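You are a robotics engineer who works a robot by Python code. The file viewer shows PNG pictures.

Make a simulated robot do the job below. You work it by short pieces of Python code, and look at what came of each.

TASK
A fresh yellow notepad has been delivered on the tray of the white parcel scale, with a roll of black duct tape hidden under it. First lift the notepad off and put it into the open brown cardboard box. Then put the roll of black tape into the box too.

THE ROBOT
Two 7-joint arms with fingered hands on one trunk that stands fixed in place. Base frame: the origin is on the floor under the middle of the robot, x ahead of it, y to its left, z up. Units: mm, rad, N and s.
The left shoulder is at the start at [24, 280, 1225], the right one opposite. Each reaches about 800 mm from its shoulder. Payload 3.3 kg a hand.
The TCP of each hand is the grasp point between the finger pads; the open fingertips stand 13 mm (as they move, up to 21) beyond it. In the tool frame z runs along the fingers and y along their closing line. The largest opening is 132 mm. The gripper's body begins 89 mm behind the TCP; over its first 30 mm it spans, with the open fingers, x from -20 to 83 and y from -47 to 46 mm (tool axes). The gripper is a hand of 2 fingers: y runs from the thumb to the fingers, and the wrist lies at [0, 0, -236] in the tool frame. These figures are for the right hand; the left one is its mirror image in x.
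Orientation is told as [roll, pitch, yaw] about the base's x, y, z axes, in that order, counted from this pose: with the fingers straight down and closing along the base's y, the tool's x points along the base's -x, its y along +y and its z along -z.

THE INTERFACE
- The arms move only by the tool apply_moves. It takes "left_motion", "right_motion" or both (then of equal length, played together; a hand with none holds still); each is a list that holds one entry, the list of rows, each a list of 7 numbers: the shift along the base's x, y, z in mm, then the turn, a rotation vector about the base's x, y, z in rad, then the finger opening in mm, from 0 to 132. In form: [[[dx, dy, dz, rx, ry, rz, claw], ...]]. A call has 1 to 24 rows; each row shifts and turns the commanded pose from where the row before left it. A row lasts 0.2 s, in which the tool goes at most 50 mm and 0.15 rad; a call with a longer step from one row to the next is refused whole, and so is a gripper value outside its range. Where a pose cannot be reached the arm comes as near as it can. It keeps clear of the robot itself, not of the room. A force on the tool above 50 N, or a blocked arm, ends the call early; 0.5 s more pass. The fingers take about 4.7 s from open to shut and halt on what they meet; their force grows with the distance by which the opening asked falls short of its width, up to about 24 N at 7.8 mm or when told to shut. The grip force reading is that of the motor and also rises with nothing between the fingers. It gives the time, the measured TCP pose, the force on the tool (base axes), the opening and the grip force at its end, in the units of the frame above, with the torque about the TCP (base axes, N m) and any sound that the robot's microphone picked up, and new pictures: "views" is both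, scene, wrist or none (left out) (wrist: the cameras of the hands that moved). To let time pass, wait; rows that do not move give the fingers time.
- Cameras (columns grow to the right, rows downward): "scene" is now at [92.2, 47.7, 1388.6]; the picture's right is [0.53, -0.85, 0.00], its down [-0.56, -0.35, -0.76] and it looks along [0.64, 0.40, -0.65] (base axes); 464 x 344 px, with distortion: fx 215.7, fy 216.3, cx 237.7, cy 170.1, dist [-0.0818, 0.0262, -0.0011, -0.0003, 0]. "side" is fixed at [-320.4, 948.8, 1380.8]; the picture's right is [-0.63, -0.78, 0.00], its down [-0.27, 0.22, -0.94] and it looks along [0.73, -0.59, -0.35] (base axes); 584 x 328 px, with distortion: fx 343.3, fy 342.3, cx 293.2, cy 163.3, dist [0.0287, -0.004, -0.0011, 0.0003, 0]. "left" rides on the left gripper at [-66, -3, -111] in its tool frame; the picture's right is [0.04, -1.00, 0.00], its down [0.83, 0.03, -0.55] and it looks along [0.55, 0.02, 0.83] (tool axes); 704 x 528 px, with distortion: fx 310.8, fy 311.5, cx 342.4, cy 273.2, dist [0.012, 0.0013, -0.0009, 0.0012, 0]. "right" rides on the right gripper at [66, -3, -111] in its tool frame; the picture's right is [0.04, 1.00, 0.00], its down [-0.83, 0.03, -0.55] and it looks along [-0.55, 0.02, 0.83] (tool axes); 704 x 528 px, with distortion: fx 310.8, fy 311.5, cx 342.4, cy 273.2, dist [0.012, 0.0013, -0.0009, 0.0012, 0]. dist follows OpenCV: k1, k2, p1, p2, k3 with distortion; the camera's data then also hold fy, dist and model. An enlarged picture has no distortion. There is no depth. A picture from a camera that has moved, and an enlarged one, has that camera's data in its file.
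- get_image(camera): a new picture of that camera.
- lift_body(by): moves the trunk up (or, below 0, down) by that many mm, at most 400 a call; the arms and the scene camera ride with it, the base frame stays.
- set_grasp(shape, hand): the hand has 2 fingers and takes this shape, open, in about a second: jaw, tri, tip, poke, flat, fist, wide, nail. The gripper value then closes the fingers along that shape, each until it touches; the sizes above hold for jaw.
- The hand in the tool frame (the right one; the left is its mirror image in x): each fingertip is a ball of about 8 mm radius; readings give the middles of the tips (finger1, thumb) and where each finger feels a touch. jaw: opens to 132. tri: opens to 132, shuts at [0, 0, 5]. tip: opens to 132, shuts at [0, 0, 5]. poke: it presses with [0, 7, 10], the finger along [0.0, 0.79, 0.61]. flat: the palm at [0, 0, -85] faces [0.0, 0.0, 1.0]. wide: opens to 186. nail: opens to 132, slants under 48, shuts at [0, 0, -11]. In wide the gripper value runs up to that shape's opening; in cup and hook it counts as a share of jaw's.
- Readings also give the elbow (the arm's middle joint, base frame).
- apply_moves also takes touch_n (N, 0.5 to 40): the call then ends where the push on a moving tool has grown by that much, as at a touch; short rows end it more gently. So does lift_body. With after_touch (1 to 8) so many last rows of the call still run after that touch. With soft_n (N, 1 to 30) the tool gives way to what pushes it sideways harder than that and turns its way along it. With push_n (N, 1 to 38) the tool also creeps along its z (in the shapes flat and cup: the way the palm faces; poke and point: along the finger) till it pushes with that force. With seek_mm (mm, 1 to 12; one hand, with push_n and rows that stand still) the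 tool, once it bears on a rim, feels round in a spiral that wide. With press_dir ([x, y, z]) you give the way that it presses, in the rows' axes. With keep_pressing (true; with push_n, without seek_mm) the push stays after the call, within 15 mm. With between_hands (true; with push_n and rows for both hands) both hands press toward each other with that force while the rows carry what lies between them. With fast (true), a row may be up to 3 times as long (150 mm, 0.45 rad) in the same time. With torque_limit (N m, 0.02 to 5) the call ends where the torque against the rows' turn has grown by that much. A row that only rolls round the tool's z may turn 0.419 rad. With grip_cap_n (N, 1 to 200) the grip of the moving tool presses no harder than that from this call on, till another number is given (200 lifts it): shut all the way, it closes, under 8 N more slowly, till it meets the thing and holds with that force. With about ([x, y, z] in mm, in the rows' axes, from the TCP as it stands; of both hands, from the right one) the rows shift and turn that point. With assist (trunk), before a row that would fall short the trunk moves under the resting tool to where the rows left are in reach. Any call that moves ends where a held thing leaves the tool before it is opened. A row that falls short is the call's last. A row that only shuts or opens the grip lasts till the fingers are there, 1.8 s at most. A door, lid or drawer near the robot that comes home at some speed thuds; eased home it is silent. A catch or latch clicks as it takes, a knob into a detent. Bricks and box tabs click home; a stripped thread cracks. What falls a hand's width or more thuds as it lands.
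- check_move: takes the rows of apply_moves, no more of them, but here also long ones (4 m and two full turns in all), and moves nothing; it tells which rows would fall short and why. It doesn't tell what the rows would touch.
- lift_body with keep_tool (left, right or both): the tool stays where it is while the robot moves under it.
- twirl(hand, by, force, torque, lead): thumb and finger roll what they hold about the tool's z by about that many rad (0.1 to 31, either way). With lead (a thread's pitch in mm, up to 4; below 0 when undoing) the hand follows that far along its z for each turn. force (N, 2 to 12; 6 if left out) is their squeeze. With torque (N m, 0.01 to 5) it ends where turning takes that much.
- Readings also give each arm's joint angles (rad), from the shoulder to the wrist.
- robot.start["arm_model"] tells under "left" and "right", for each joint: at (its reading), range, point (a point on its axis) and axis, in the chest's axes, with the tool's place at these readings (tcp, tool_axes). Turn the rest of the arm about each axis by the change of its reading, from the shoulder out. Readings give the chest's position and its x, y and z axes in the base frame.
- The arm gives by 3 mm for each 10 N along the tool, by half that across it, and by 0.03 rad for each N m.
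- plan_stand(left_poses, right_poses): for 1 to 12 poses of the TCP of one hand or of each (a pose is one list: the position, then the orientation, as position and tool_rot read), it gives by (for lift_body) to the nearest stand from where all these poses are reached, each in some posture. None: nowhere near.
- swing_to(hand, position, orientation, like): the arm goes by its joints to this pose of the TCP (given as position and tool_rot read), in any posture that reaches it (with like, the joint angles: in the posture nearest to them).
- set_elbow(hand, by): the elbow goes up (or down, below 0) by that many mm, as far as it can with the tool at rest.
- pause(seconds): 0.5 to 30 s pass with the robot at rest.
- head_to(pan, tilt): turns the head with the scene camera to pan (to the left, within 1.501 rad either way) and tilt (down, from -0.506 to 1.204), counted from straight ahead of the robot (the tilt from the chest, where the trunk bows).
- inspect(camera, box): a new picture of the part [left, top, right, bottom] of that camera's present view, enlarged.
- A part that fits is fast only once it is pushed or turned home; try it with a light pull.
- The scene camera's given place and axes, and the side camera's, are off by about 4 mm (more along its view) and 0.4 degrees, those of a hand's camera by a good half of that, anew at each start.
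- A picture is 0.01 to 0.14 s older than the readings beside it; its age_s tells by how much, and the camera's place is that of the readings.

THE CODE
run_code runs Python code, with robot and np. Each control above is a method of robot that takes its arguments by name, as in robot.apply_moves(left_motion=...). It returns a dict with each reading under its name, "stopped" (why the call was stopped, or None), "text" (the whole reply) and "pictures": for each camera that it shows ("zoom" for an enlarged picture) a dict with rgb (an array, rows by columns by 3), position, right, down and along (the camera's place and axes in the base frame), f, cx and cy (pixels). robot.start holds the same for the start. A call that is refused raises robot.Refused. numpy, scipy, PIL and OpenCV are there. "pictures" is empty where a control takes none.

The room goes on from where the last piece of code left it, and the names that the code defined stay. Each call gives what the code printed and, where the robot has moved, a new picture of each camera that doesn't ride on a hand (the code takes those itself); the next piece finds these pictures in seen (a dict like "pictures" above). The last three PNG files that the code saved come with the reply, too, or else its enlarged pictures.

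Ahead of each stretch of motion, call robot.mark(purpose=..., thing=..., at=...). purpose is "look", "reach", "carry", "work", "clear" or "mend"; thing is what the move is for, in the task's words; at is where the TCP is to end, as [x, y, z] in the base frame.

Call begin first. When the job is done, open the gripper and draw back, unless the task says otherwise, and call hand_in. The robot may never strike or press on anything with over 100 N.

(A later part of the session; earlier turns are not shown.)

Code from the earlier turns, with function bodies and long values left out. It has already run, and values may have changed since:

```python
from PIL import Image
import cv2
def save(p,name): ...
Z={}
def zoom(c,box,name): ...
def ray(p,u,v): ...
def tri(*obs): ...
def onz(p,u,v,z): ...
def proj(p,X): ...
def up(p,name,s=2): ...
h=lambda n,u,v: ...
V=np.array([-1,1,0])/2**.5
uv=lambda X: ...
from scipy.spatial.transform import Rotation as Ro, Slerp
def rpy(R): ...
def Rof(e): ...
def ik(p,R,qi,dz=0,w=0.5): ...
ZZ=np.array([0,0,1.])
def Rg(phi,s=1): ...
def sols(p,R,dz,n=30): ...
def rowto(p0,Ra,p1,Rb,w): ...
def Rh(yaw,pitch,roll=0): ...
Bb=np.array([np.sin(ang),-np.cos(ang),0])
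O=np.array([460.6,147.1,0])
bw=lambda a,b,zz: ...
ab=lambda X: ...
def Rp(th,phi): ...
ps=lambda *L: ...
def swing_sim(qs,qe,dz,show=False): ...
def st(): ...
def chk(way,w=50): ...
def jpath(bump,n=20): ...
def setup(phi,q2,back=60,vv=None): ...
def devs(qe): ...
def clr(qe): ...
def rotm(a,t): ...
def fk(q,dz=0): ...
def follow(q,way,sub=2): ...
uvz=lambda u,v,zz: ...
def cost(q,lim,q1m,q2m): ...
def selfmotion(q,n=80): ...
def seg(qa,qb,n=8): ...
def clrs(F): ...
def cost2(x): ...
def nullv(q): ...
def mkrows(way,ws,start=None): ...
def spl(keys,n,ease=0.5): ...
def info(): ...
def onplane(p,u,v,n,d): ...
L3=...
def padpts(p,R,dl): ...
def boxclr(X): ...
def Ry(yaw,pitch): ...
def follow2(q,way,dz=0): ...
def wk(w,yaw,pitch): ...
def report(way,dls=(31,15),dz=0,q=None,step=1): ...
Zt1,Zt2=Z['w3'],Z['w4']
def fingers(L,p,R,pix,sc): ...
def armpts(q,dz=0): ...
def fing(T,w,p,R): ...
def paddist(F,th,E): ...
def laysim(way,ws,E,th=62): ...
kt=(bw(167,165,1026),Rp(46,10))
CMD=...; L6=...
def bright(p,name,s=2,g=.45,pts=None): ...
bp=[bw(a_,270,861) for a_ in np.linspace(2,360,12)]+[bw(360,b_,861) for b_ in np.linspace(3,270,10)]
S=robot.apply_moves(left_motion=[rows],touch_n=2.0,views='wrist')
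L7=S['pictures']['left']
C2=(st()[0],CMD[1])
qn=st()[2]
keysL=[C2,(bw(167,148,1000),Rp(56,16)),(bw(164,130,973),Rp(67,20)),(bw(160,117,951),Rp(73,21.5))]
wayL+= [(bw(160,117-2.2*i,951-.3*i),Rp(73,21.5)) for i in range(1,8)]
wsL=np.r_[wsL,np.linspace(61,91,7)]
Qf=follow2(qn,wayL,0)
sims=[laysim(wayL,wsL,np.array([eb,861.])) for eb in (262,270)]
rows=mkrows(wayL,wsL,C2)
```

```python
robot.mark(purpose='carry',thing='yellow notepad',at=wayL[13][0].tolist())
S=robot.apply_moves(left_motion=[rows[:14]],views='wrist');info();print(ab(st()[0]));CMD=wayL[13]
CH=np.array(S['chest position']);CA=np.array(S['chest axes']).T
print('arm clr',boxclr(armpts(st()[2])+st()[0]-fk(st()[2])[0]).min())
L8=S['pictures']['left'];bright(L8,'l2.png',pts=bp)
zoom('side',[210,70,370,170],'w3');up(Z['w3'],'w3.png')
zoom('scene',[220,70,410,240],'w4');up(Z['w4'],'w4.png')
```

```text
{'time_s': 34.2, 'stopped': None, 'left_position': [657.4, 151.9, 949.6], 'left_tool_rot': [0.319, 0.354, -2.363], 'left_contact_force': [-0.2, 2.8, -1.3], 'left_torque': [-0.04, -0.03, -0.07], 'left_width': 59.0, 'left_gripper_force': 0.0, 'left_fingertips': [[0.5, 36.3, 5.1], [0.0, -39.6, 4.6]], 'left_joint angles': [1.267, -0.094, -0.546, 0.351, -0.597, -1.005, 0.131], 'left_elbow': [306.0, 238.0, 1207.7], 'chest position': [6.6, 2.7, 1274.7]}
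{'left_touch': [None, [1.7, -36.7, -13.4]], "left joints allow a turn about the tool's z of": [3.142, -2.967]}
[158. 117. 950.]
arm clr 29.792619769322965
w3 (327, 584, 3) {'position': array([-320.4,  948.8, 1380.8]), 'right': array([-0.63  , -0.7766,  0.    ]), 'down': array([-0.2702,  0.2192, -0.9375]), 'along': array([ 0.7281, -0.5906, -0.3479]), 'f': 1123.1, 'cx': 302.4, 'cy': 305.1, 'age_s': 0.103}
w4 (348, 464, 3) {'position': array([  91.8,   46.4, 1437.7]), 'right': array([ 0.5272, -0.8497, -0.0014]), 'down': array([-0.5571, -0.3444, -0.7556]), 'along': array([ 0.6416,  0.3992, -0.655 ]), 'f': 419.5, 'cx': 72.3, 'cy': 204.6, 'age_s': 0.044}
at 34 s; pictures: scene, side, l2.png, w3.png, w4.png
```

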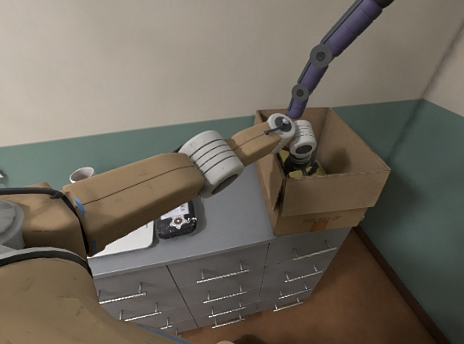

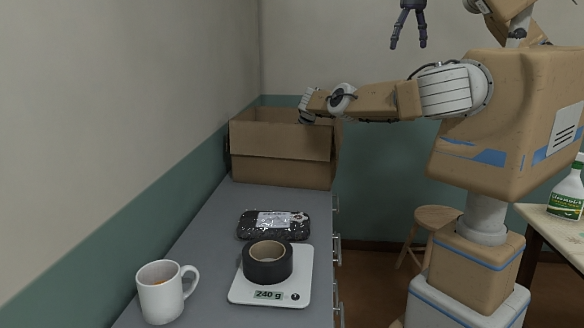

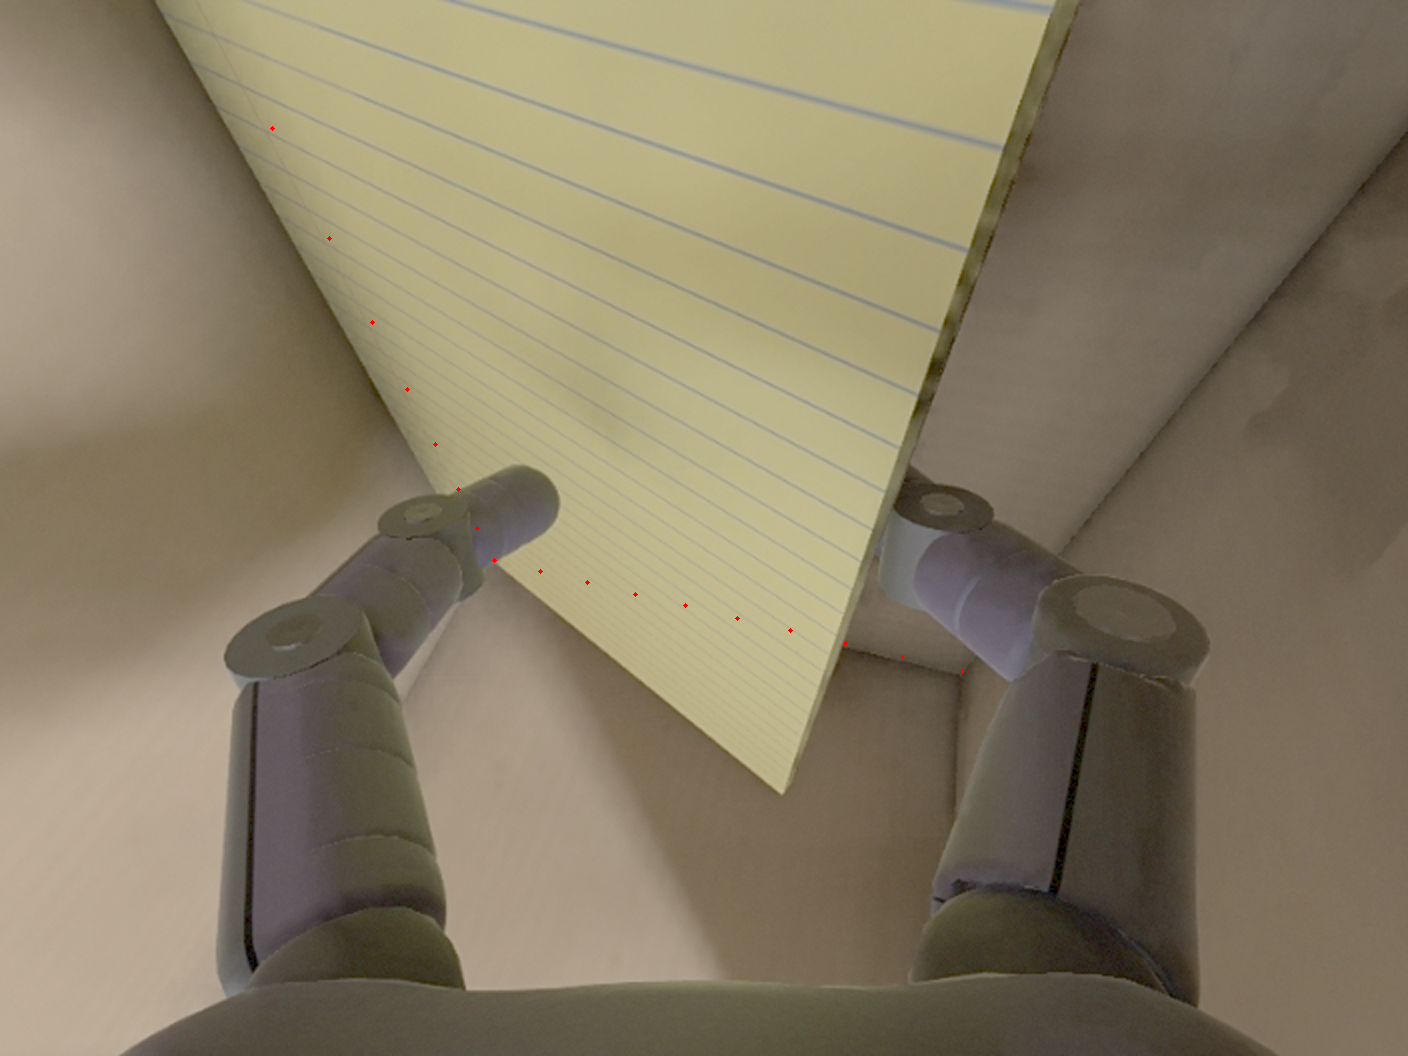

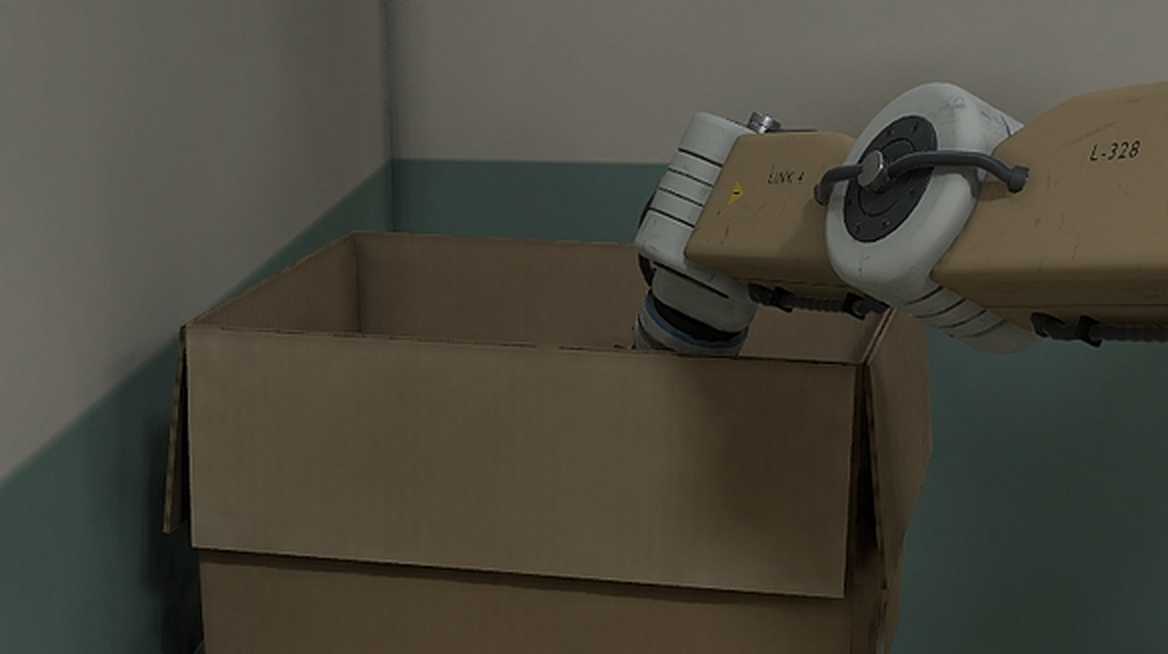

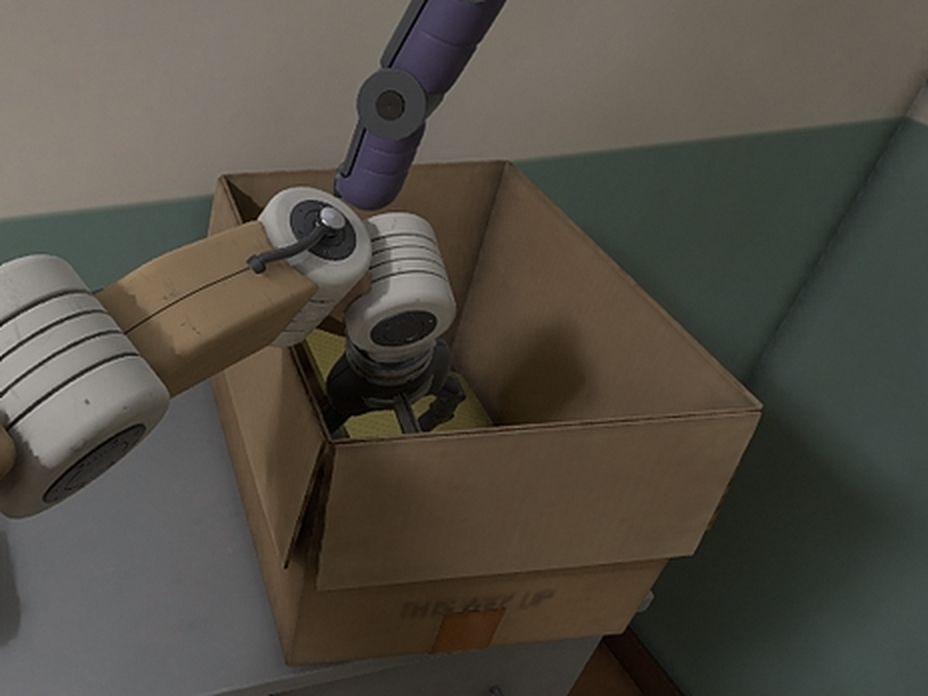

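```python
way=spl([CMD,(bw(159,111,942),Rp(73,21)),(bw(158,103,940),Rp(74,20))],8,.3);ws=np.linspace(60,90,8)
Qf=follow2(st()[2],way);print([round(boxclr(armpts(q)).min()) for q in Qf],laysim(way,ws,np.array([268,861.]),32))
rows=mkrows(way,ws,CMD);c=robot.check_move(left_motion=[rows])['text'];print(c)
if c.startswith('every'):
    robot.mark(purpose='carry',thing='yellow notepad',at=way[-1][0].tolist())
    S=robot.apply_moves(left_motion=[rows],views='wrist');info();print(ab(st()[0]));CMD=way[-1]
    CH=np.array(S['chest position']);CA=np.array(S['chest axes']).T
    print('arm clr',boxclr(armpts(st()[2])+st()[0]-fk(st()[2])[0]).min())
    L9=S['pictures']['left'];bright(L9,'l2.png',pts=bp)
    zoom('side',[210,70,370,170],'w3');up(Z['w3'],'w3.png')
    zoom('scene',[220,70,410,240],'w4');up(Z['w4'],'w4.png')
```

```text
[27, 24, 21, 19, 18, 17, 17, 17] [(25.5, 9, 21, 38), (24.25, 7, 23, 36), (22.75, 4, 25, 34), (21.25, 1, 28, 31), (19.5, -2, 31, 29), (17.75, -6, 35, 26), (0.0, -10, 73, 23), (0.0, -14, 74, 21)]
every row is in reach
left fingertips at the last pose, as now bent (base frame): [[670.0, 138.0, 944.0], [626.0, 194.0, 923.0]]
{'time_s': 36.7, 'stopped': None, 'left_position': [647.3, 163.3, 938.2], 'left_tool_rot': [0.297, 0.334, -2.379], 'left_contact_force': [0.4, -0.1, -0.7], 'left_torque': [0.01, 0.0, 0.04], 'left_width': 87.2, 'left_gripper_force': 0.0, 'left_fingertips': [[-0.3, 53.0, 4.8], [0.5, -52.5, 5.1]], 'left_joint angles': [1.23, -0.049, -0.55, 0.415, -0.688, -1.021, 0.192], 'left_elbow': [300.7, 251.3, 1197.4], 'chest position': [6.5, 2.5, 1274.7]}
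{"left joints allow a turn about the tool's z of": [3.142, -3.316]}
[157. 102. 938.]
arm clr 18.38958979216569
w3 (327, 584, 3) {'position': array([-320.4,  948.8, 1380.8]), 'right': array([-0.63  , -0.7766,  0.    ]), 'down': array([-0.2702,  0.2192, -0.9375]), 'along': array([ 0.7281, -0.5906, -0.3479]), 'f': 1123.1, 'cx': 302.4, 'cy': 305.1, 'age_s': 0.06}
w4 (348, 464, 3) {'position': array([  91.6,   46.2, 1437.8]), 'right': array([ 0.5272, -0.8497, -0.0015]), 'down': array([-0.557 , -0.3443, -0.7557]), 'along': array([ 0.6417,  0.3993, -0.6549]), 'f': 419.5, 'cx': 72.3, 'cy': 204.6, 'age_s': 0.034}
at 37 s; pictures: scene, side, l2.png, w3.png, w4.png
```

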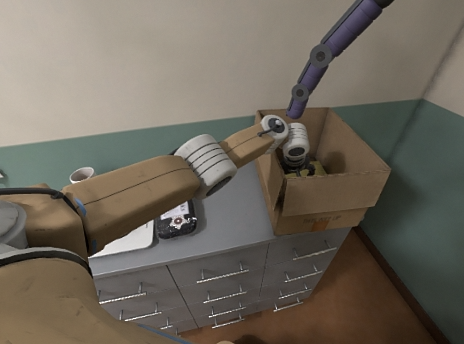

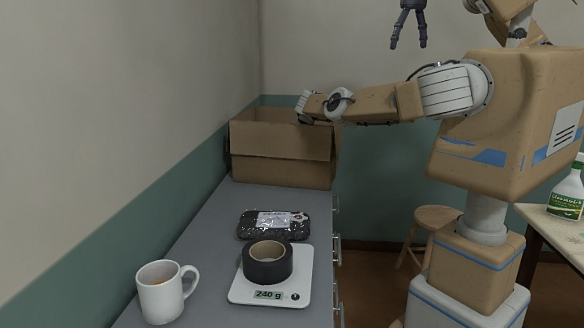

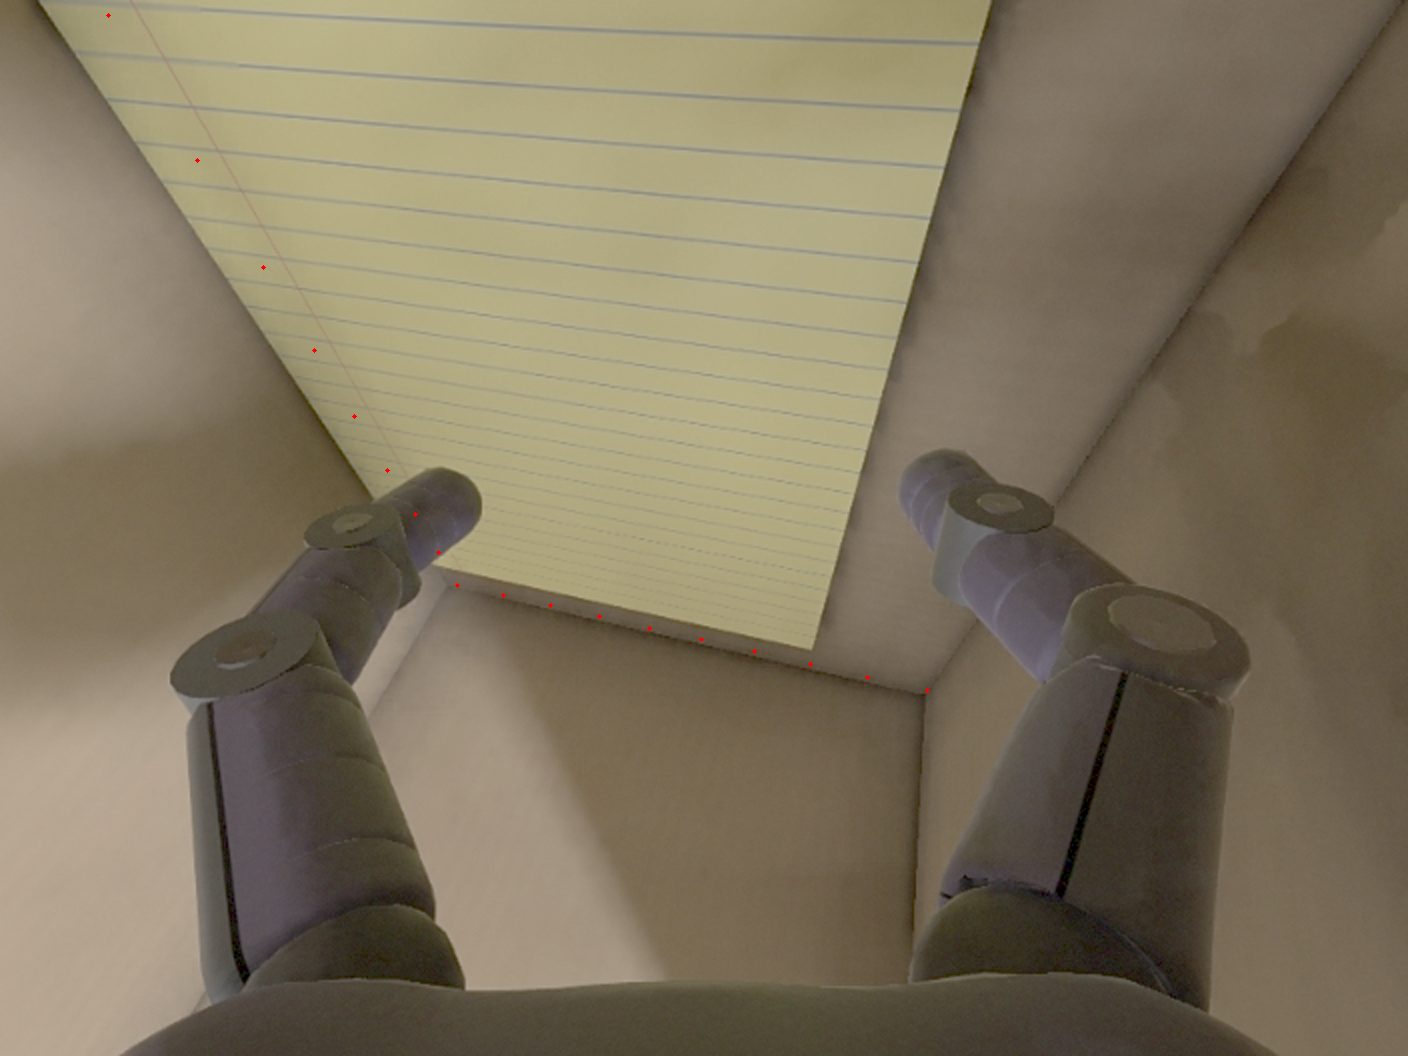

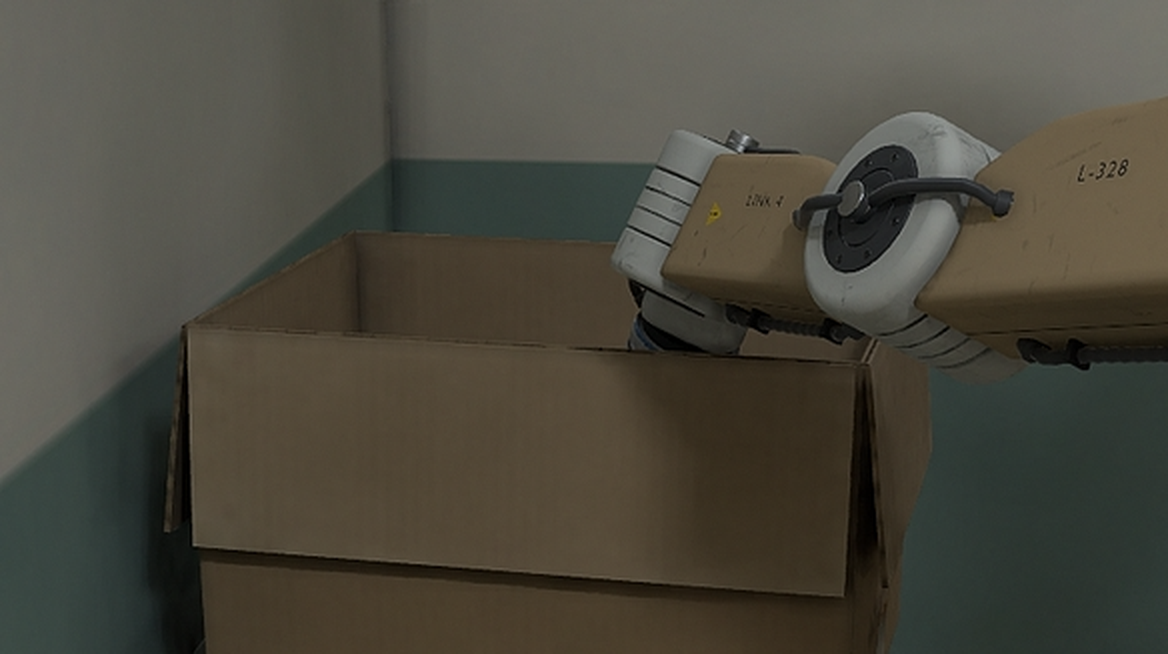

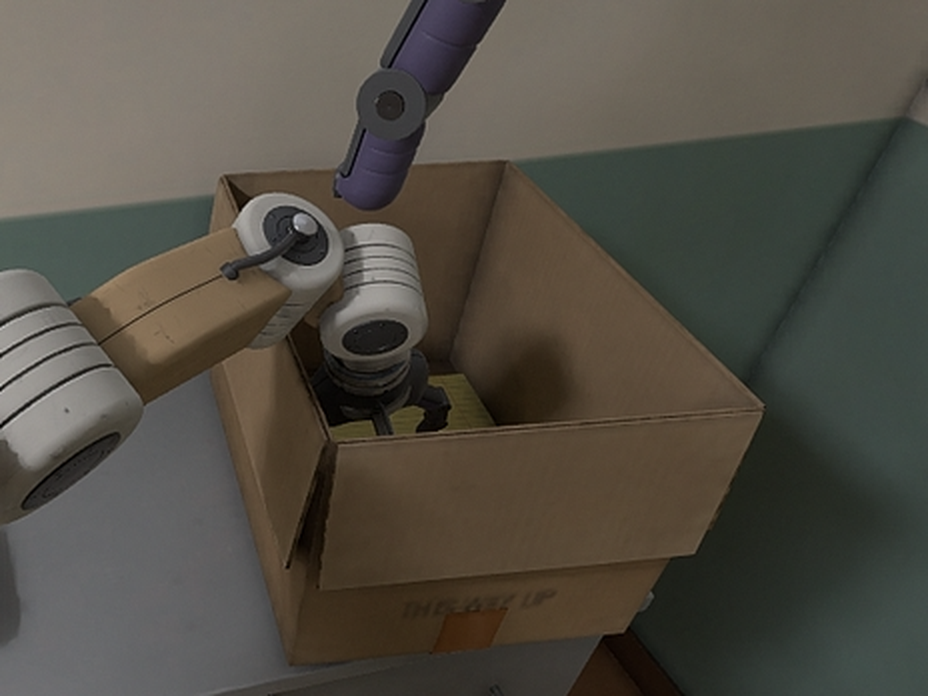

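```python
X,e=tri((Zt1,517/2,449/2),(Zt2,579/2,412/2));print(uv(X),e)
for n,obs in dict(NL=(h('w3',863,364),h('w4',334,442)),FR=(h('w3',354,231),h('w4',509,161)),FL=(h('w3',187,325),h('w4',222,176))).items():
    X,e=tri(*obs);print(n,ab(X),e)
print('pad left edge',[ab(onz(L9,a/2,b/2,868)) for a,b in ((990,2),(880,400),(814,649))],'right',[ab(onz(L9,a/2,b/2,868)) for a,b in ((40,2),(370,495))],'wall',[ab(onz(L9,a/2,b/2,861)) for a,b in ((1400,5),(1060,500),(927,694))])
def circ(c,r,zz,n=24):return [uvz(c[0]+r*np.cos(t),c[1]+r*np.sin(t),zz) for t in np.linspace(0,2*np.pi,n,endpoint=False)]
tc=(564,246)
pts=circ(tc,55,926.5)+circ(tc,38,926.5)+circ(tc,55,878.5)
bright(L3,'t1.png',pts=pts,g=.6)
p=zoom('side',[225,230,315,295],'t2');bright(p,'t2.png',pts=pts,g=.6);bright(Zt2,'t3.png',s=3,pts=pts,g=.6)
```

```text
[567.8 247.1 922.3] [3.3, 3.3]
NL [  -2.    3. 1099.] [2.6, 2.6]
FR [ 364.  278. 1098.] [4.7, 4.7]
FL [3.650e+02 1.000e+00 1.097e+03] [5.2, 5.2]
pad left edge [array([ 90.,  64., 868.]), array([177.,  64., 868.]), array([330.,  63., 868.])] right [array([ 96., 280., 868.]), array([275., 282., 868.])] wall [array([ 92.,   2., 861.]), array([212.,   2., 861.]), array([364.,   2., 861.])]
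t2 (327, 584, 3) {'position': array([-320.4,  948.8, 1380.8]), 'right': array([-0.63  , -0.7766,  0.    ]), 'down': array([-0.2702,  0.2192, -0.9375]), 'along': array([ 0.7281, -0.5906, -0.3479]), 'f': 1731.0, 'cx': 408.7, 'cy': -336.8, 'age_s': 0.06}
at 37 s; pictures: t1.png, t2.png, t3.png
```

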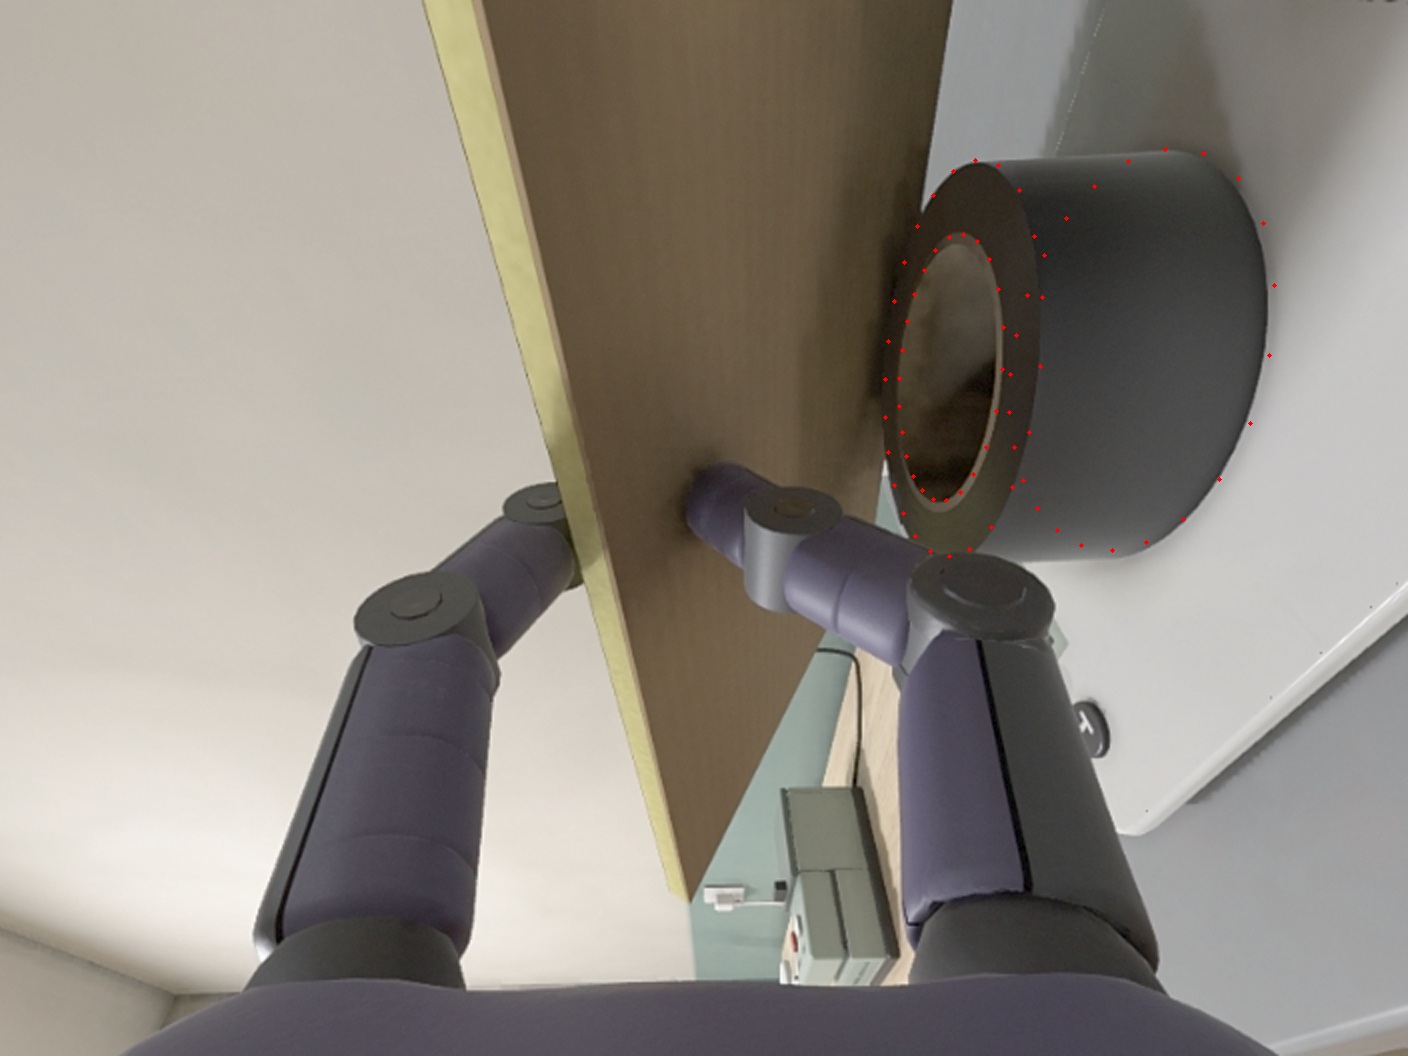

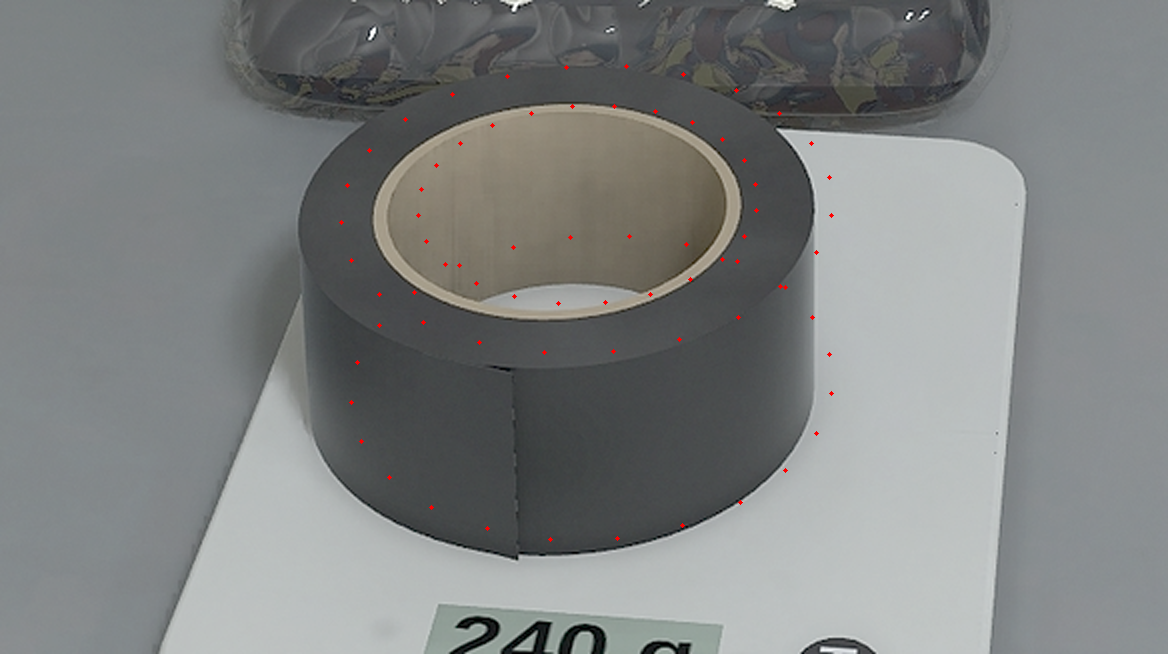

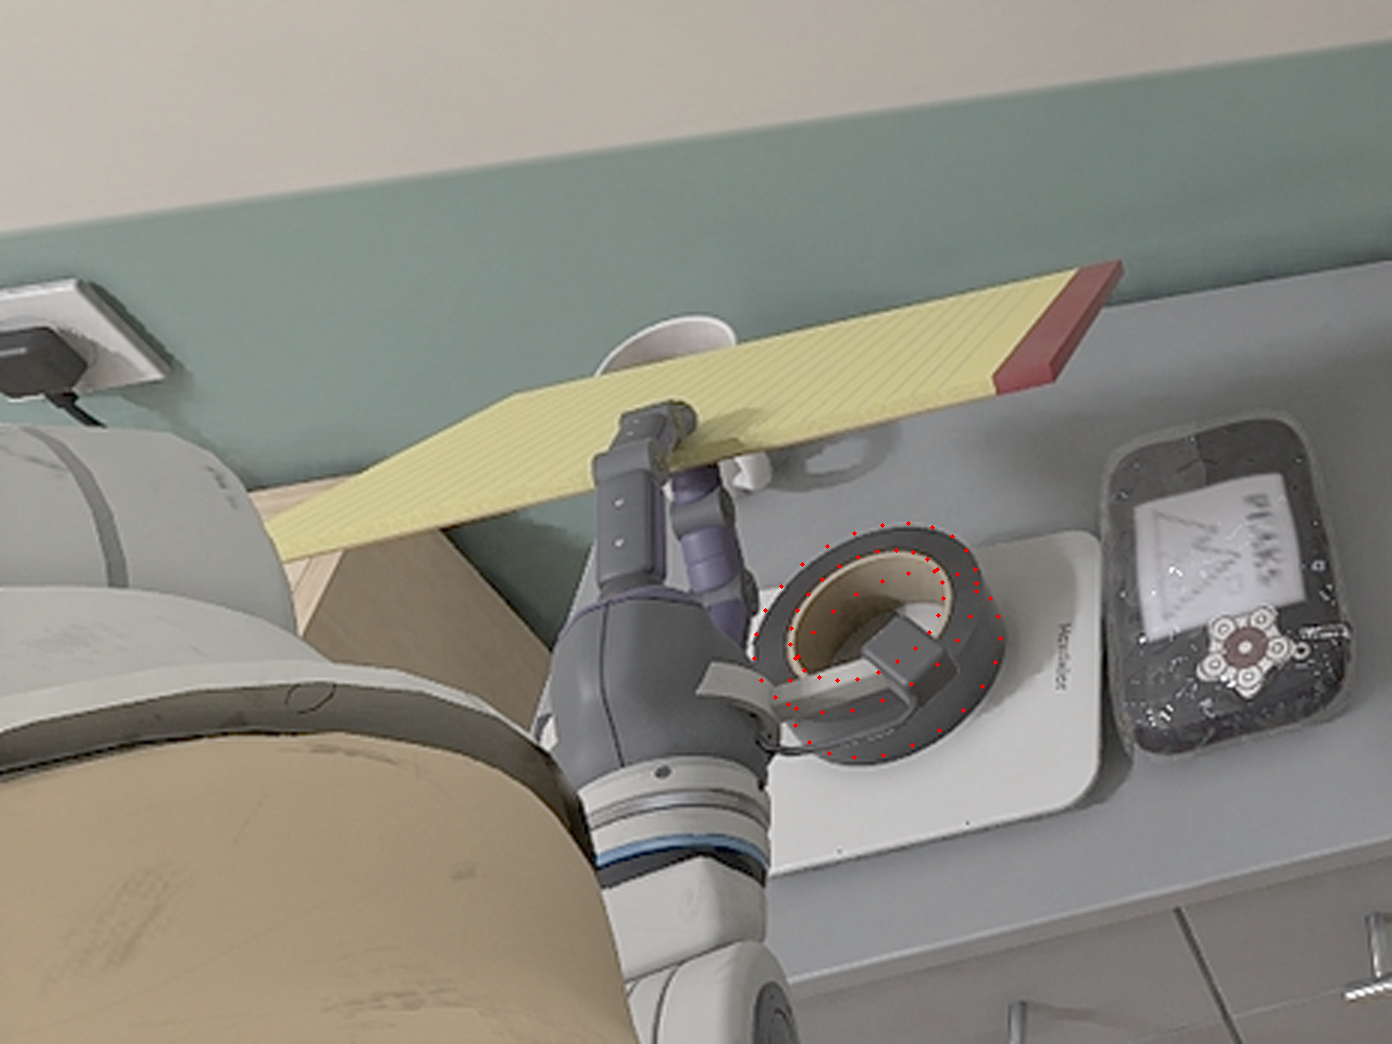

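```python
O=O+Bb*2
tc=uvz(566,248,0)
def Rt(g,tx,ty=0):return Ro.from_rotvec(ZZ*np.radians(g+52)).as_matrix()@Rp(90-tx,ty)
def tp(g,zz):return tc-47.5*np.array([np.cos(np.radians(g)),np.sin(np.radians(g)),0])+ZZ*zz
qn=st()[2]
for a_,b_,g,tx,ty in ((95,88,8,11,-3),(105,85,8,15,-3),(110,85,5,16,0),(100,80,5,14,0),(110,90,5,18,0),(100,75,5,12,0)):
    R=Rt(g,tx,ty);out=[]
    for zz in (925,912):
        p=bw(a_,b_,zz);q=follow2(qn,[(p,R)]*6)[-1];out.append(round(boxclr(armpts(q)).min()))
    print(a_,b_,g,tx,ty,ab(p-236*R[:,2]),round(np.linalg.norm(p-236*R[:,2]-fk(qn)[2][1])),out,q.round(2))
for g,tx,ty in ((45,15,0),(20,15,0),(45,25,0)):
    R=Rt(g,tx,ty);print(g,tx)
    for q in sols(tp(g,919),R,0,25):print('   ',q.round(2),fk(q)[2][3].round())
    keys=[CMD,(bw(150,95,1060),Rp(70,18)),(bw(135,60,1160),Rp(62,15)),(bw(130,-60,1175),Rt(-30,30,10)),(uvz(590,60,1090),Rt(10,28,0)),(tp(g,975),R),(tp(g,919),R)]
    way=spl(keys,24,0);print(robot.check_move(left_motion=[mkrows(way,50,CMD)])['text']);print(follow2(qn,way)[2::3].round(2))
```

```text
95 88 8 11 -3 [  62.   55. 1143.] 556 [12, 3] [ 1.12 -0.18 -0.18  0.46 -0.28 -1.37  0.67]
105 85 8 15 -3 [  58.   44. 1140.] 546 [4, 0] [ 1.02 -0.15 -0.22  0.65 -0.31 -1.39  0.7 ]
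110 85 5 16 0 [  55.   50. 1139.] 549 [4, 0] [ 1.05 -0.15 -0.27  0.61 -0.3  -1.37  0.68]
100 80 5 14 0 [  52.   49. 1141.] 546 [5, 0] [ 1.02 -0.15 -0.25  0.65 -0.32 -1.43  0.69]
110 90 5 18 0 [  49.   50. 1136.] 546 [1, 0] [ 1.02 -0.15 -0.3   0.66 -0.29 -1.36  0.69]
100 75 5 12 0 [  59.   48. 1143.] 549 [8, 0] [ 1.05 -0.16 -0.22  0.6  -0.33 -1.44  0.67]
45 15
    [-1.07  1.17  0.98  2.26 -1.47 -0.46  2.66] [ -51.  558. 1219.]
    [-0.55  2.3  -0.8   2.29  0.02 -0.37  2.83] [ 134.  511. 1417.]
    [ 0.04  2.01 -0.91  2.29 -0.53 -0.38  2.76] [  37.  554. 1380.]
    [ 0.47  1.91 -1.13  2.29 -0.77 -0.4   2.73] [   2.  564. 1346.]
    [ 2.35  0.68  2.29  2.29  0.33 -0.38  2.87] [ 190.  479. 1411.]
    [ 2.97  1.05  2.31  2.29 -0.36 -0.38  2.78] [  65.  543. 1397.]
left hand would fall short: row 8, 9, 10, 11, 12, 13, 14, 15, 16, 17, 18, 19, 20, 21, 22 (row 8: joint 6 at its end (1 is at the shoulder); short by 36.0 mm and 0.087 rad; another posture of the arm reaches the last pose; with assist the robot looks for a place from which the rows are in reach)
left fingertips at the last pose, as now bent (base frame): [[227.0, 581.0, 926.0], [154.0, 508.0, 899.0]]
[[ 1.33 -0.02 -0.27  0.59 -1.05 -1.28  0.38]
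 [ 1.39 -0.22  0.65  0.87 -1.47 -2.    0.37]
 [ 0.96 -0.08  0.09  1.67  0.   -2.01 -0.54]
 [ 0.69  0.01  0.24  2.02  0.   -2.01 -0.46]
 [ 0.47  0.03  0.49  2.23  0.   -2.01 -0.45]
 [ 0.26 -0.01  0.74  2.4   0.02 -2.01 -0.42]
 [-0.63  0.88  0.26  2.51  1.47 -2.01 -0.3 ]
 [ 0.03 -0.02  1.04  2.29  0.09 -2.01 -0.33]]
20 15
    [-1.15  1.01  1.13  2.15 -1.36 -0.33  1.93] [ -93.  541. 1212.]
    [-0.36  2.21 -1.05  2.2   0.16 -0.19  2.2 ] [  93.  528. 1415.]
    [ 0.95  2.   -1.57  2.19 -0.72 -0.23  2.03] [ -55.  557. 1333.]
    [ 1.29  2.01 -1.73  2.18 -0.9  -0.25  2.  ] [ -74.  555. 1301.]
    [ 1.61  0.47  1.87  2.15  1.47 -0.35  2.42] [ 270.  437. 1274.]
    [ 1.65  2.06 -1.9   2.17 -1.12 -0.28  1.96] [ -88.  550. 1260.]
    [ 2.12  2.16 -2.05  2.15 -1.47 -0.35  1.92] [ -92.  536. 1192.]
    [ 2.97  0.99  2.05  2.2  -0.   -0.19  2.17] [  62.  537. 1411.]
left hand would fall short: row 8, 9, 10, 11, 12, 13, 14, 15, 16, 17, 18, 19, 20, 21, 22 (row 8: joint 6 at its end (1 is at the shoulder); short by 42.0 mm and 0.105 rad; another posture of the arm reaches the last pose; with assist the robot looks for a place from which the rows are in reach)
left fingertips at the last pose, as now bent (base frame): [[228.0, 579.0, 926.0], [132.0, 544.0, 899.0]]
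[[ 1.34 -0.02 -0.26  0.59 -1.06 -1.28  0.39]
 [ 1.34 -0.26  0.64  0.99 -1.33 -2.01  0.23]
 [ 0.95 -0.07  0.09  1.69  0.   -2.01 -0.53]
 [ 0.67  0.01  0.25  2.04  0.   -2.01 -0.45]
 [ 0.45  0.03  0.51  2.25  0.   -2.01 -0.44]
 [ 0.29 -0.04  0.83  2.38  0.01 -2.01 -0.63]
 [-0.61  0.74  0.36  2.51  1.47 -2.01 -0.79]
 [ 0.21 -0.04  1.3   2.2   0.02 -2.01 -0.98]]
45 25
    [-0.97  1.01  0.9   2.39 -1.47 -0.71  2.62] [ -81.  538. 1186.]
    [-0.55  0.56  0.31  2.39  1.47 -1.87 -0.52] [ -83.  443. 1057.]
    [ 0.07  1.98 -1.08  2.4  -0.32 -0.7   2.65] [  31.  557. 1370.]
    [ 0.74  1.91 -1.48  2.4  -0.66 -0.7   2.64] [ -21.  565. 1329.]
    [ 1.63  1.97 -2.03  2.39 -1.07 -0.71  2.63] [ -66.  558. 1259.]
    [ 2.07  0.63  2.22  2.4   0.8  -0.7   2.67] [ 227.  471. 1364.]
    [ 2.34  0.8   2.28  2.4   0.45 -0.7   2.66] [ 172.  504. 1391.]
    [ 2.92  1.08  2.19  2.4  -0.12 -0.7   2.65] [  67.  548. 1386.]
left hand would fall short: row 8, 9, 10, 11, 12, 13, 14, 15, 16, 17, 18, 19, 20, 21, 22 (row 8: joint 6 at its end (1 is at the shoulder); short by 36.0 mm and 0.087 rad; another posture of the arm reaches the last pose; with assist the robot looks for a place from which the rows are in reach)
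left fingertips at the last pose, as now bent (base frame): [[225.0, 579.0, 935.0], [157.0, 511.0, 891.0]]
[[ 1.33 -0.02 -0.27  0.59 -1.05 -1.28  0.38]
 [ 1.39 -0.22  0.65  0.87 -1.47 -2.    0.37]
 [ 0.96 -0.08  0.09  1.67  0.   -2.01 -0.54]
 [ 0.69  0.01  0.24  2.02  0.   -2.01 -0.46]
 [ 0.47  0.03  0.49  2.23  0.   -2.01 -0.45]
 [-0.13  1.08 -0.16  2.51  1.47 -2.01 -0.31]
 [-0.6   0.83  0.34  2.51  1.47 -2.01 -0.4 ]
 [-0.55  0.56  0.31  2.39  1.47 -1.87 -0.52]]
at 37 s; pictures: scene, side
```

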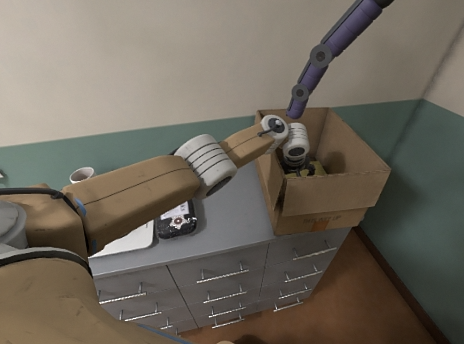

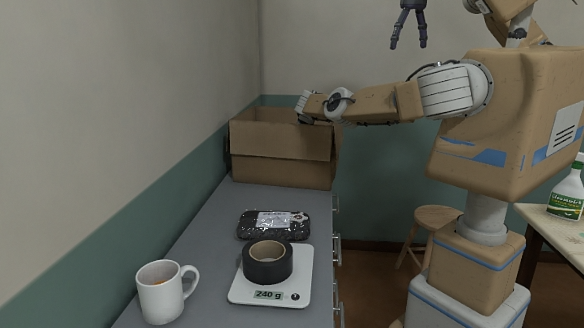

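```python
DZ=200;C2=(CMD[0]+ZZ*DZ,CMD[1])
for g,tx,ty in ((45,22,0),(20,22,8),(5,20,10)):
    R=Rt(g,tx,ty);print(g,tx)
    keys=[C2,(bw(150,55,1160),Rp(64,18)),(bw(135,-80,1160),Rt(-28,28,14)),(uvz(570,80,1060),Rt(g-15,25,8)),(tp(g,975),R),(tp(g,919),R)]
    back=[(tp(g,1010)-V*10,R),(uvz(560,50,1130),Rt(g-5,28,3)),(bw(105,-90,1190),Rt(5,28,-5)),(bw(100,88,1180),Rt(5,14,-4)),(bw(100,88,1130),Rt(5,13,-4))]
    way=spl(keys,18,0)+back;print(robot.check_move(left_motion=[mkrows(way,50,C2)])['text']);print(follow2(qn,way,DZ)[[2,5,8,11,14,17,18,19,20,21,22]].round(2))
res=[]
for dz in (-40,0,30):
  for wa,wb in ((55,55),(50,50),(45,45),(62,48),(42,60),(70,42),(58,58)):
    R=Rt(5,13,-3);p=bw(wa,wb,0)+236*R[:,2];p[2]=915
    for seed in ([1.1,-.15,-.2,.5,-.3,-1.35,.7],[1.25,-.05,-.8,.5,-.9,-1.1,1.3],[1.4,-.05,-1.5,.5,-1.0,-.5,1.9]):
        q,e=ik(p,R,np.array(seed),dz,w=.6)
        if e<1.5:res.append((round(boxclr(armpts(q,dz)).min()),dz,wa,wb,q.round(2).tolist()))
for x in sorted(res)[::-1][:12]:print(x)
```

```text
45 22
left hand would fall short: row 20, 21 (row 20: joint 7 at its end (1 is at the shoulder); short by 121.0 mm and 0.07 rad; another posture of the arm reaches the last pose; with assist the robot looks for a place from which the rows are in reach)
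left fingertips at the last pose, as now bent (base frame): [[646.0, 143.0, 935.0], [543.0, 134.0, 912.0]]
[[ 0.78  0.1   0.06  1.32 -1.47 -1.42  0.78]
 [ 0.54 -0.25  0.65  1.85 -1.28 -1.84  0.34]
 [ 0.29 -0.11  0.59  1.99 -1.09 -1.77  0.57]
 [ 0.02  0.09  0.52  2.01 -0.88 -1.66  0.9 ]
 [-0.01 -0.19  1.2   2.05 -0.92 -1.43  0.43]
 [-0.22 -0.11  1.02  1.72 -0.47 -1.08  0.26]
 [ 0.15 -0.3   1.42  2.07 -0.53 -1.48 -0.13]
 [ 0.17 -0.07  0.54  2.19 -0.83 -1.91  0.89]
 [ 0.56 -0.31  0.51  1.91 -0.8  -1.93  0.33]
 [ 1.06 -0.19 -0.09  0.82 -0.31 -1.62  0.6 ]
 [ 1.04 -0.18 -0.14  0.66 -0.26 -1.46  0.57]]
20 22
every row is in reach
left fingertips at the last pose, as now bent (base frame): [[646.0, 144.0, 936.0], [543.0, 134.0, 912.0]]
[[ 0.82  0.17 -0.09  1.28 -1.43 -1.31  0.84]
 [ 0.58 -0.28  0.72  1.82 -1.3  -1.84  0.21]
 [ 0.38 -0.26  0.91  2.01 -1.11 -1.73  0.06]
 [ 0.22 -0.24  1.13  2.04 -0.96 -1.56 -0.07]
 [ 0.4  -0.23  1.78  2.   -0.91 -1.5  -0.6 ]
 [ 0.07 -0.21  1.45  1.68 -0.48 -1.13 -0.62]
 [ 0.35 -0.28  1.67  2.04 -0.5  -1.5  -0.83]
 [ 0.34 -0.33  0.97  2.24 -0.76 -1.81 -0.04]
 [ 0.55 -0.3   0.48  1.91 -0.75 -1.93  0.31]
 [ 1.06 -0.19 -0.09  0.82 -0.29 -1.62  0.58]
 [ 1.04 -0.18 -0.14  0.67 -0.24 -1.47  0.55]]
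5 20
every row is in reach
left fingertips at the last pose, as now bent (base frame): [[646.0, 144.0, 935.0], [543.0, 135.0, 912.0]]
[[ 0.82  0.17 -0.08  1.28 -1.44 -1.31  0.85]
 [ 0.6  -0.3   0.78  1.83 -1.3  -1.84  0.11]
 [ 0.49 -0.33  1.11  2.   -1.08 -1.75 -0.32]
 [ 0.48 -0.3   1.48  2.01 -0.91 -1.66 -0.71]
 [ 0.52 -0.15  1.89  1.94 -0.78 -1.61 -1.11]
 [ 0.21 -0.15  1.65  1.62 -0.51 -1.24 -1.05]
 [ 0.43 -0.18  1.77  1.98 -0.5  -1.59 -1.19]
 [ 0.53 -0.39  1.21  2.22 -0.66 -1.87 -0.6 ]
 [ 0.53 -0.27  0.44  1.92 -0.67 -1.92  0.28]
 [ 1.05 -0.19 -0.1   0.83 -0.26 -1.62  0.55]
 [ 1.04 -0.18 -0.14  0.67 -0.22 -1.47  0.52]]
(19, 0, 62, 48, [1.3, -0.15, -0.37, 0.15, -0.65, -1.09, 1.0])
(19, -40, 62, 48, [1.4, -0.14, -0.4, 0.1, -0.83, -1.1, 1.16])
(16, 30, 62, 48, [1.21, -0.17, -0.29, 0.18, -0.41, -1.11, 0.76])
(16, 0, 62, 48, [1.26, -0.14, -0.34, 0.23, -0.66, -1.15, 1.0])
(16, -40, 62, 48, [1.34, -0.12, -0.35, 0.23, -0.85, -1.18, 1.16])
(15, 30, 62, 48, [1.19, -0.17, -0.29, 0.22, -0.41, -1.13, 0.76])
(15, 30, 58, 58, [1.19, -0.24, -0.16, 0.2, -0.06, -1.15, 0.43])
(15, 30, 58, 58, [1.18, -0.24, -0.16, 0.2, -0.05, -1.16, 0.41])
(15, 30, 58, 58, [1.18, -0.25, -0.14, 0.21, -0.02, -1.16, 0.38])
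(15, 0, 58, 58, [1.28, -0.18, -0.3, 0.17, -0.5, -1.15, 0.86])
(15, -40, 58, 58, [1.38, -0.17, -0.33, 0.13, -0.71, -1.16, 1.05])
(14, 30, 70, 42, [1.19, -0.15, -0.27, 0.22, -0.4, -1.13, 0.73])
at 37 s; pictures: scene, side
```

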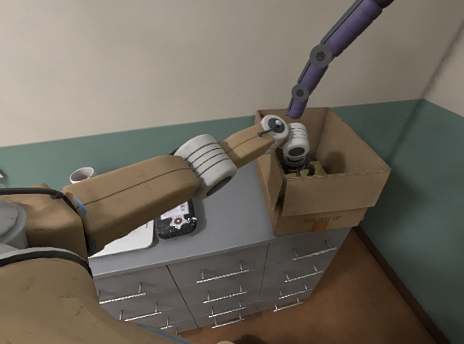

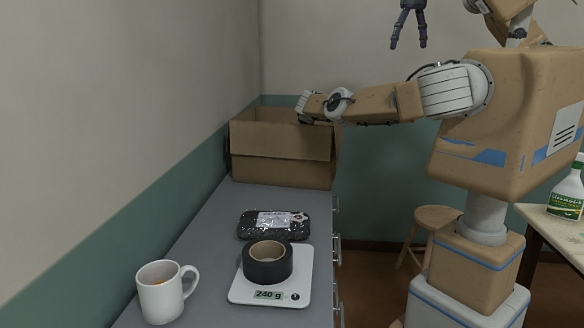

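```python
robot.mark(purpose='clear',thing='yellow notepad',at=(CMD[0]+ZZ*195).tolist())
S=robot.lift_body(by=195);info();CH=np.array(S['chest position']);CA=np.array(S['chest axes']).T
g=20;RT=Rt(g,15,8);pt=tp(g,913)-5*RT[:,2]
if S['stopped'] is None:
    C2=(st()[0],CMD[1])
    keys=[C2,(bw(152,60,1156),Rp(66,18)),(bw(135,-80,1158),Rt(-28,26,14)),(uvz(565,90,1070),Rt(3,22,9)),(pt+ZZ*45,RT)]
    way=spl(keys,19,.5);rows=mkrows(way,45,C2);print(np.linalg.norm(np.array(rows)[:,:3],axis=1).max(),np.linalg.norm(np.array(rows)[:,3:6],axis=1).max())
    tips=np.array([p+R@[0,y,5] for p,R in way for y in (-52,52)]);print('tip clr',boxclr(tips).min()-8)
    c=robot.check_move(left_motion=[rows+[[0,0,-45,0,0,0,45]]])['text'];print(c)
    if c.startswith('every') and boxclr(tips).min()>25:
        robot.mark(purpose='reach',thing='roll of black duct tape',at=pt.tolist())
        S=robot.apply_moves(left_motion=[rows],views='wrist');info();CMD=way[-1]
        L10=S['pictures']['left'];c_=(566,248);bright(L10,'t1.png',pts=circ(c_,57,926.5)+circ(c_,38,926.5),g=.6)
        zoom('side',[200,170,340,300],'w3');up(Z['w3'],'w3.png')
```

```text
{'time_s': 39.6, 'stopped': None, 'left_position': [647.1, 164.6, 1131.7], 'left_tool_rot': [0.295, 0.333, -2.379], 'left_contact_force': [-0.2, 0.4, 0.2], 'left_torque': [-0.02, -0.03, 0.01], 'left_width': 87.2, 'left_gripper_force': 0.1, 'left_fingertips': [[-0.3, 53.0, 4.8], [0.5, -52.5, 5.1]], 'left_joint angles': [1.159, -0.054, -0.445, 0.496, -0.574, -1.112, 0.042], 'left_elbow': [297.1, 254.7, 1377.9], 'chest position': [5.5, 1.9, 1469.4]}
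{}
45.272006059401036 0.10995381638383701
tip clr 26.584754105518442
every row is in reach
left fingertips at the last pose, as now bent (base frame): [[228.0, 577.0, 929.0], [132.0, 542.0, 901.0]]
{'time_s': 45.1, 'stopped': None, 'left_position': [177.7, 558.8, 965.4], 'left_tool_rot': [0.259, 0.13, -1.183], 'left_contact_force': [-0.3, -0.8, -0.2], 'left_torque': [-0.02, 0.0, -0.02], 'left_width': 44.5, 'left_gripper_force': 0.0, 'left_fingertips': [[-0.1, 29.2, 5.6], [-0.2, -30.5, 4.6]], 'left_joint angles': [0.068, -0.195, 1.194, 1.888, 0.253, -1.452, -1.103], 'left_elbow': [52.9, 254.7, 1180.7], 'chest position': [2.8, 1.9, 1469.2]}
{"left joints allow a turn about the tool's z of": [4.887, -6.283]}
w3 (327, 584, 3) {'position': array([-320.4,  948.8, 1380.8]), 'right': array([-0.63  , -0.7766,  0.    ]), 'down': array([-0.2702,  0.2192, -0.9375]), 'along': array([ 0.7281, -0.5906, -0.3479]), 'f': 864.9, 'cx': 350.3, 'cy': -17.1, 'age_s': 0.115}
at 45 s; pictures: scene, side, t1.png, w3.png
```

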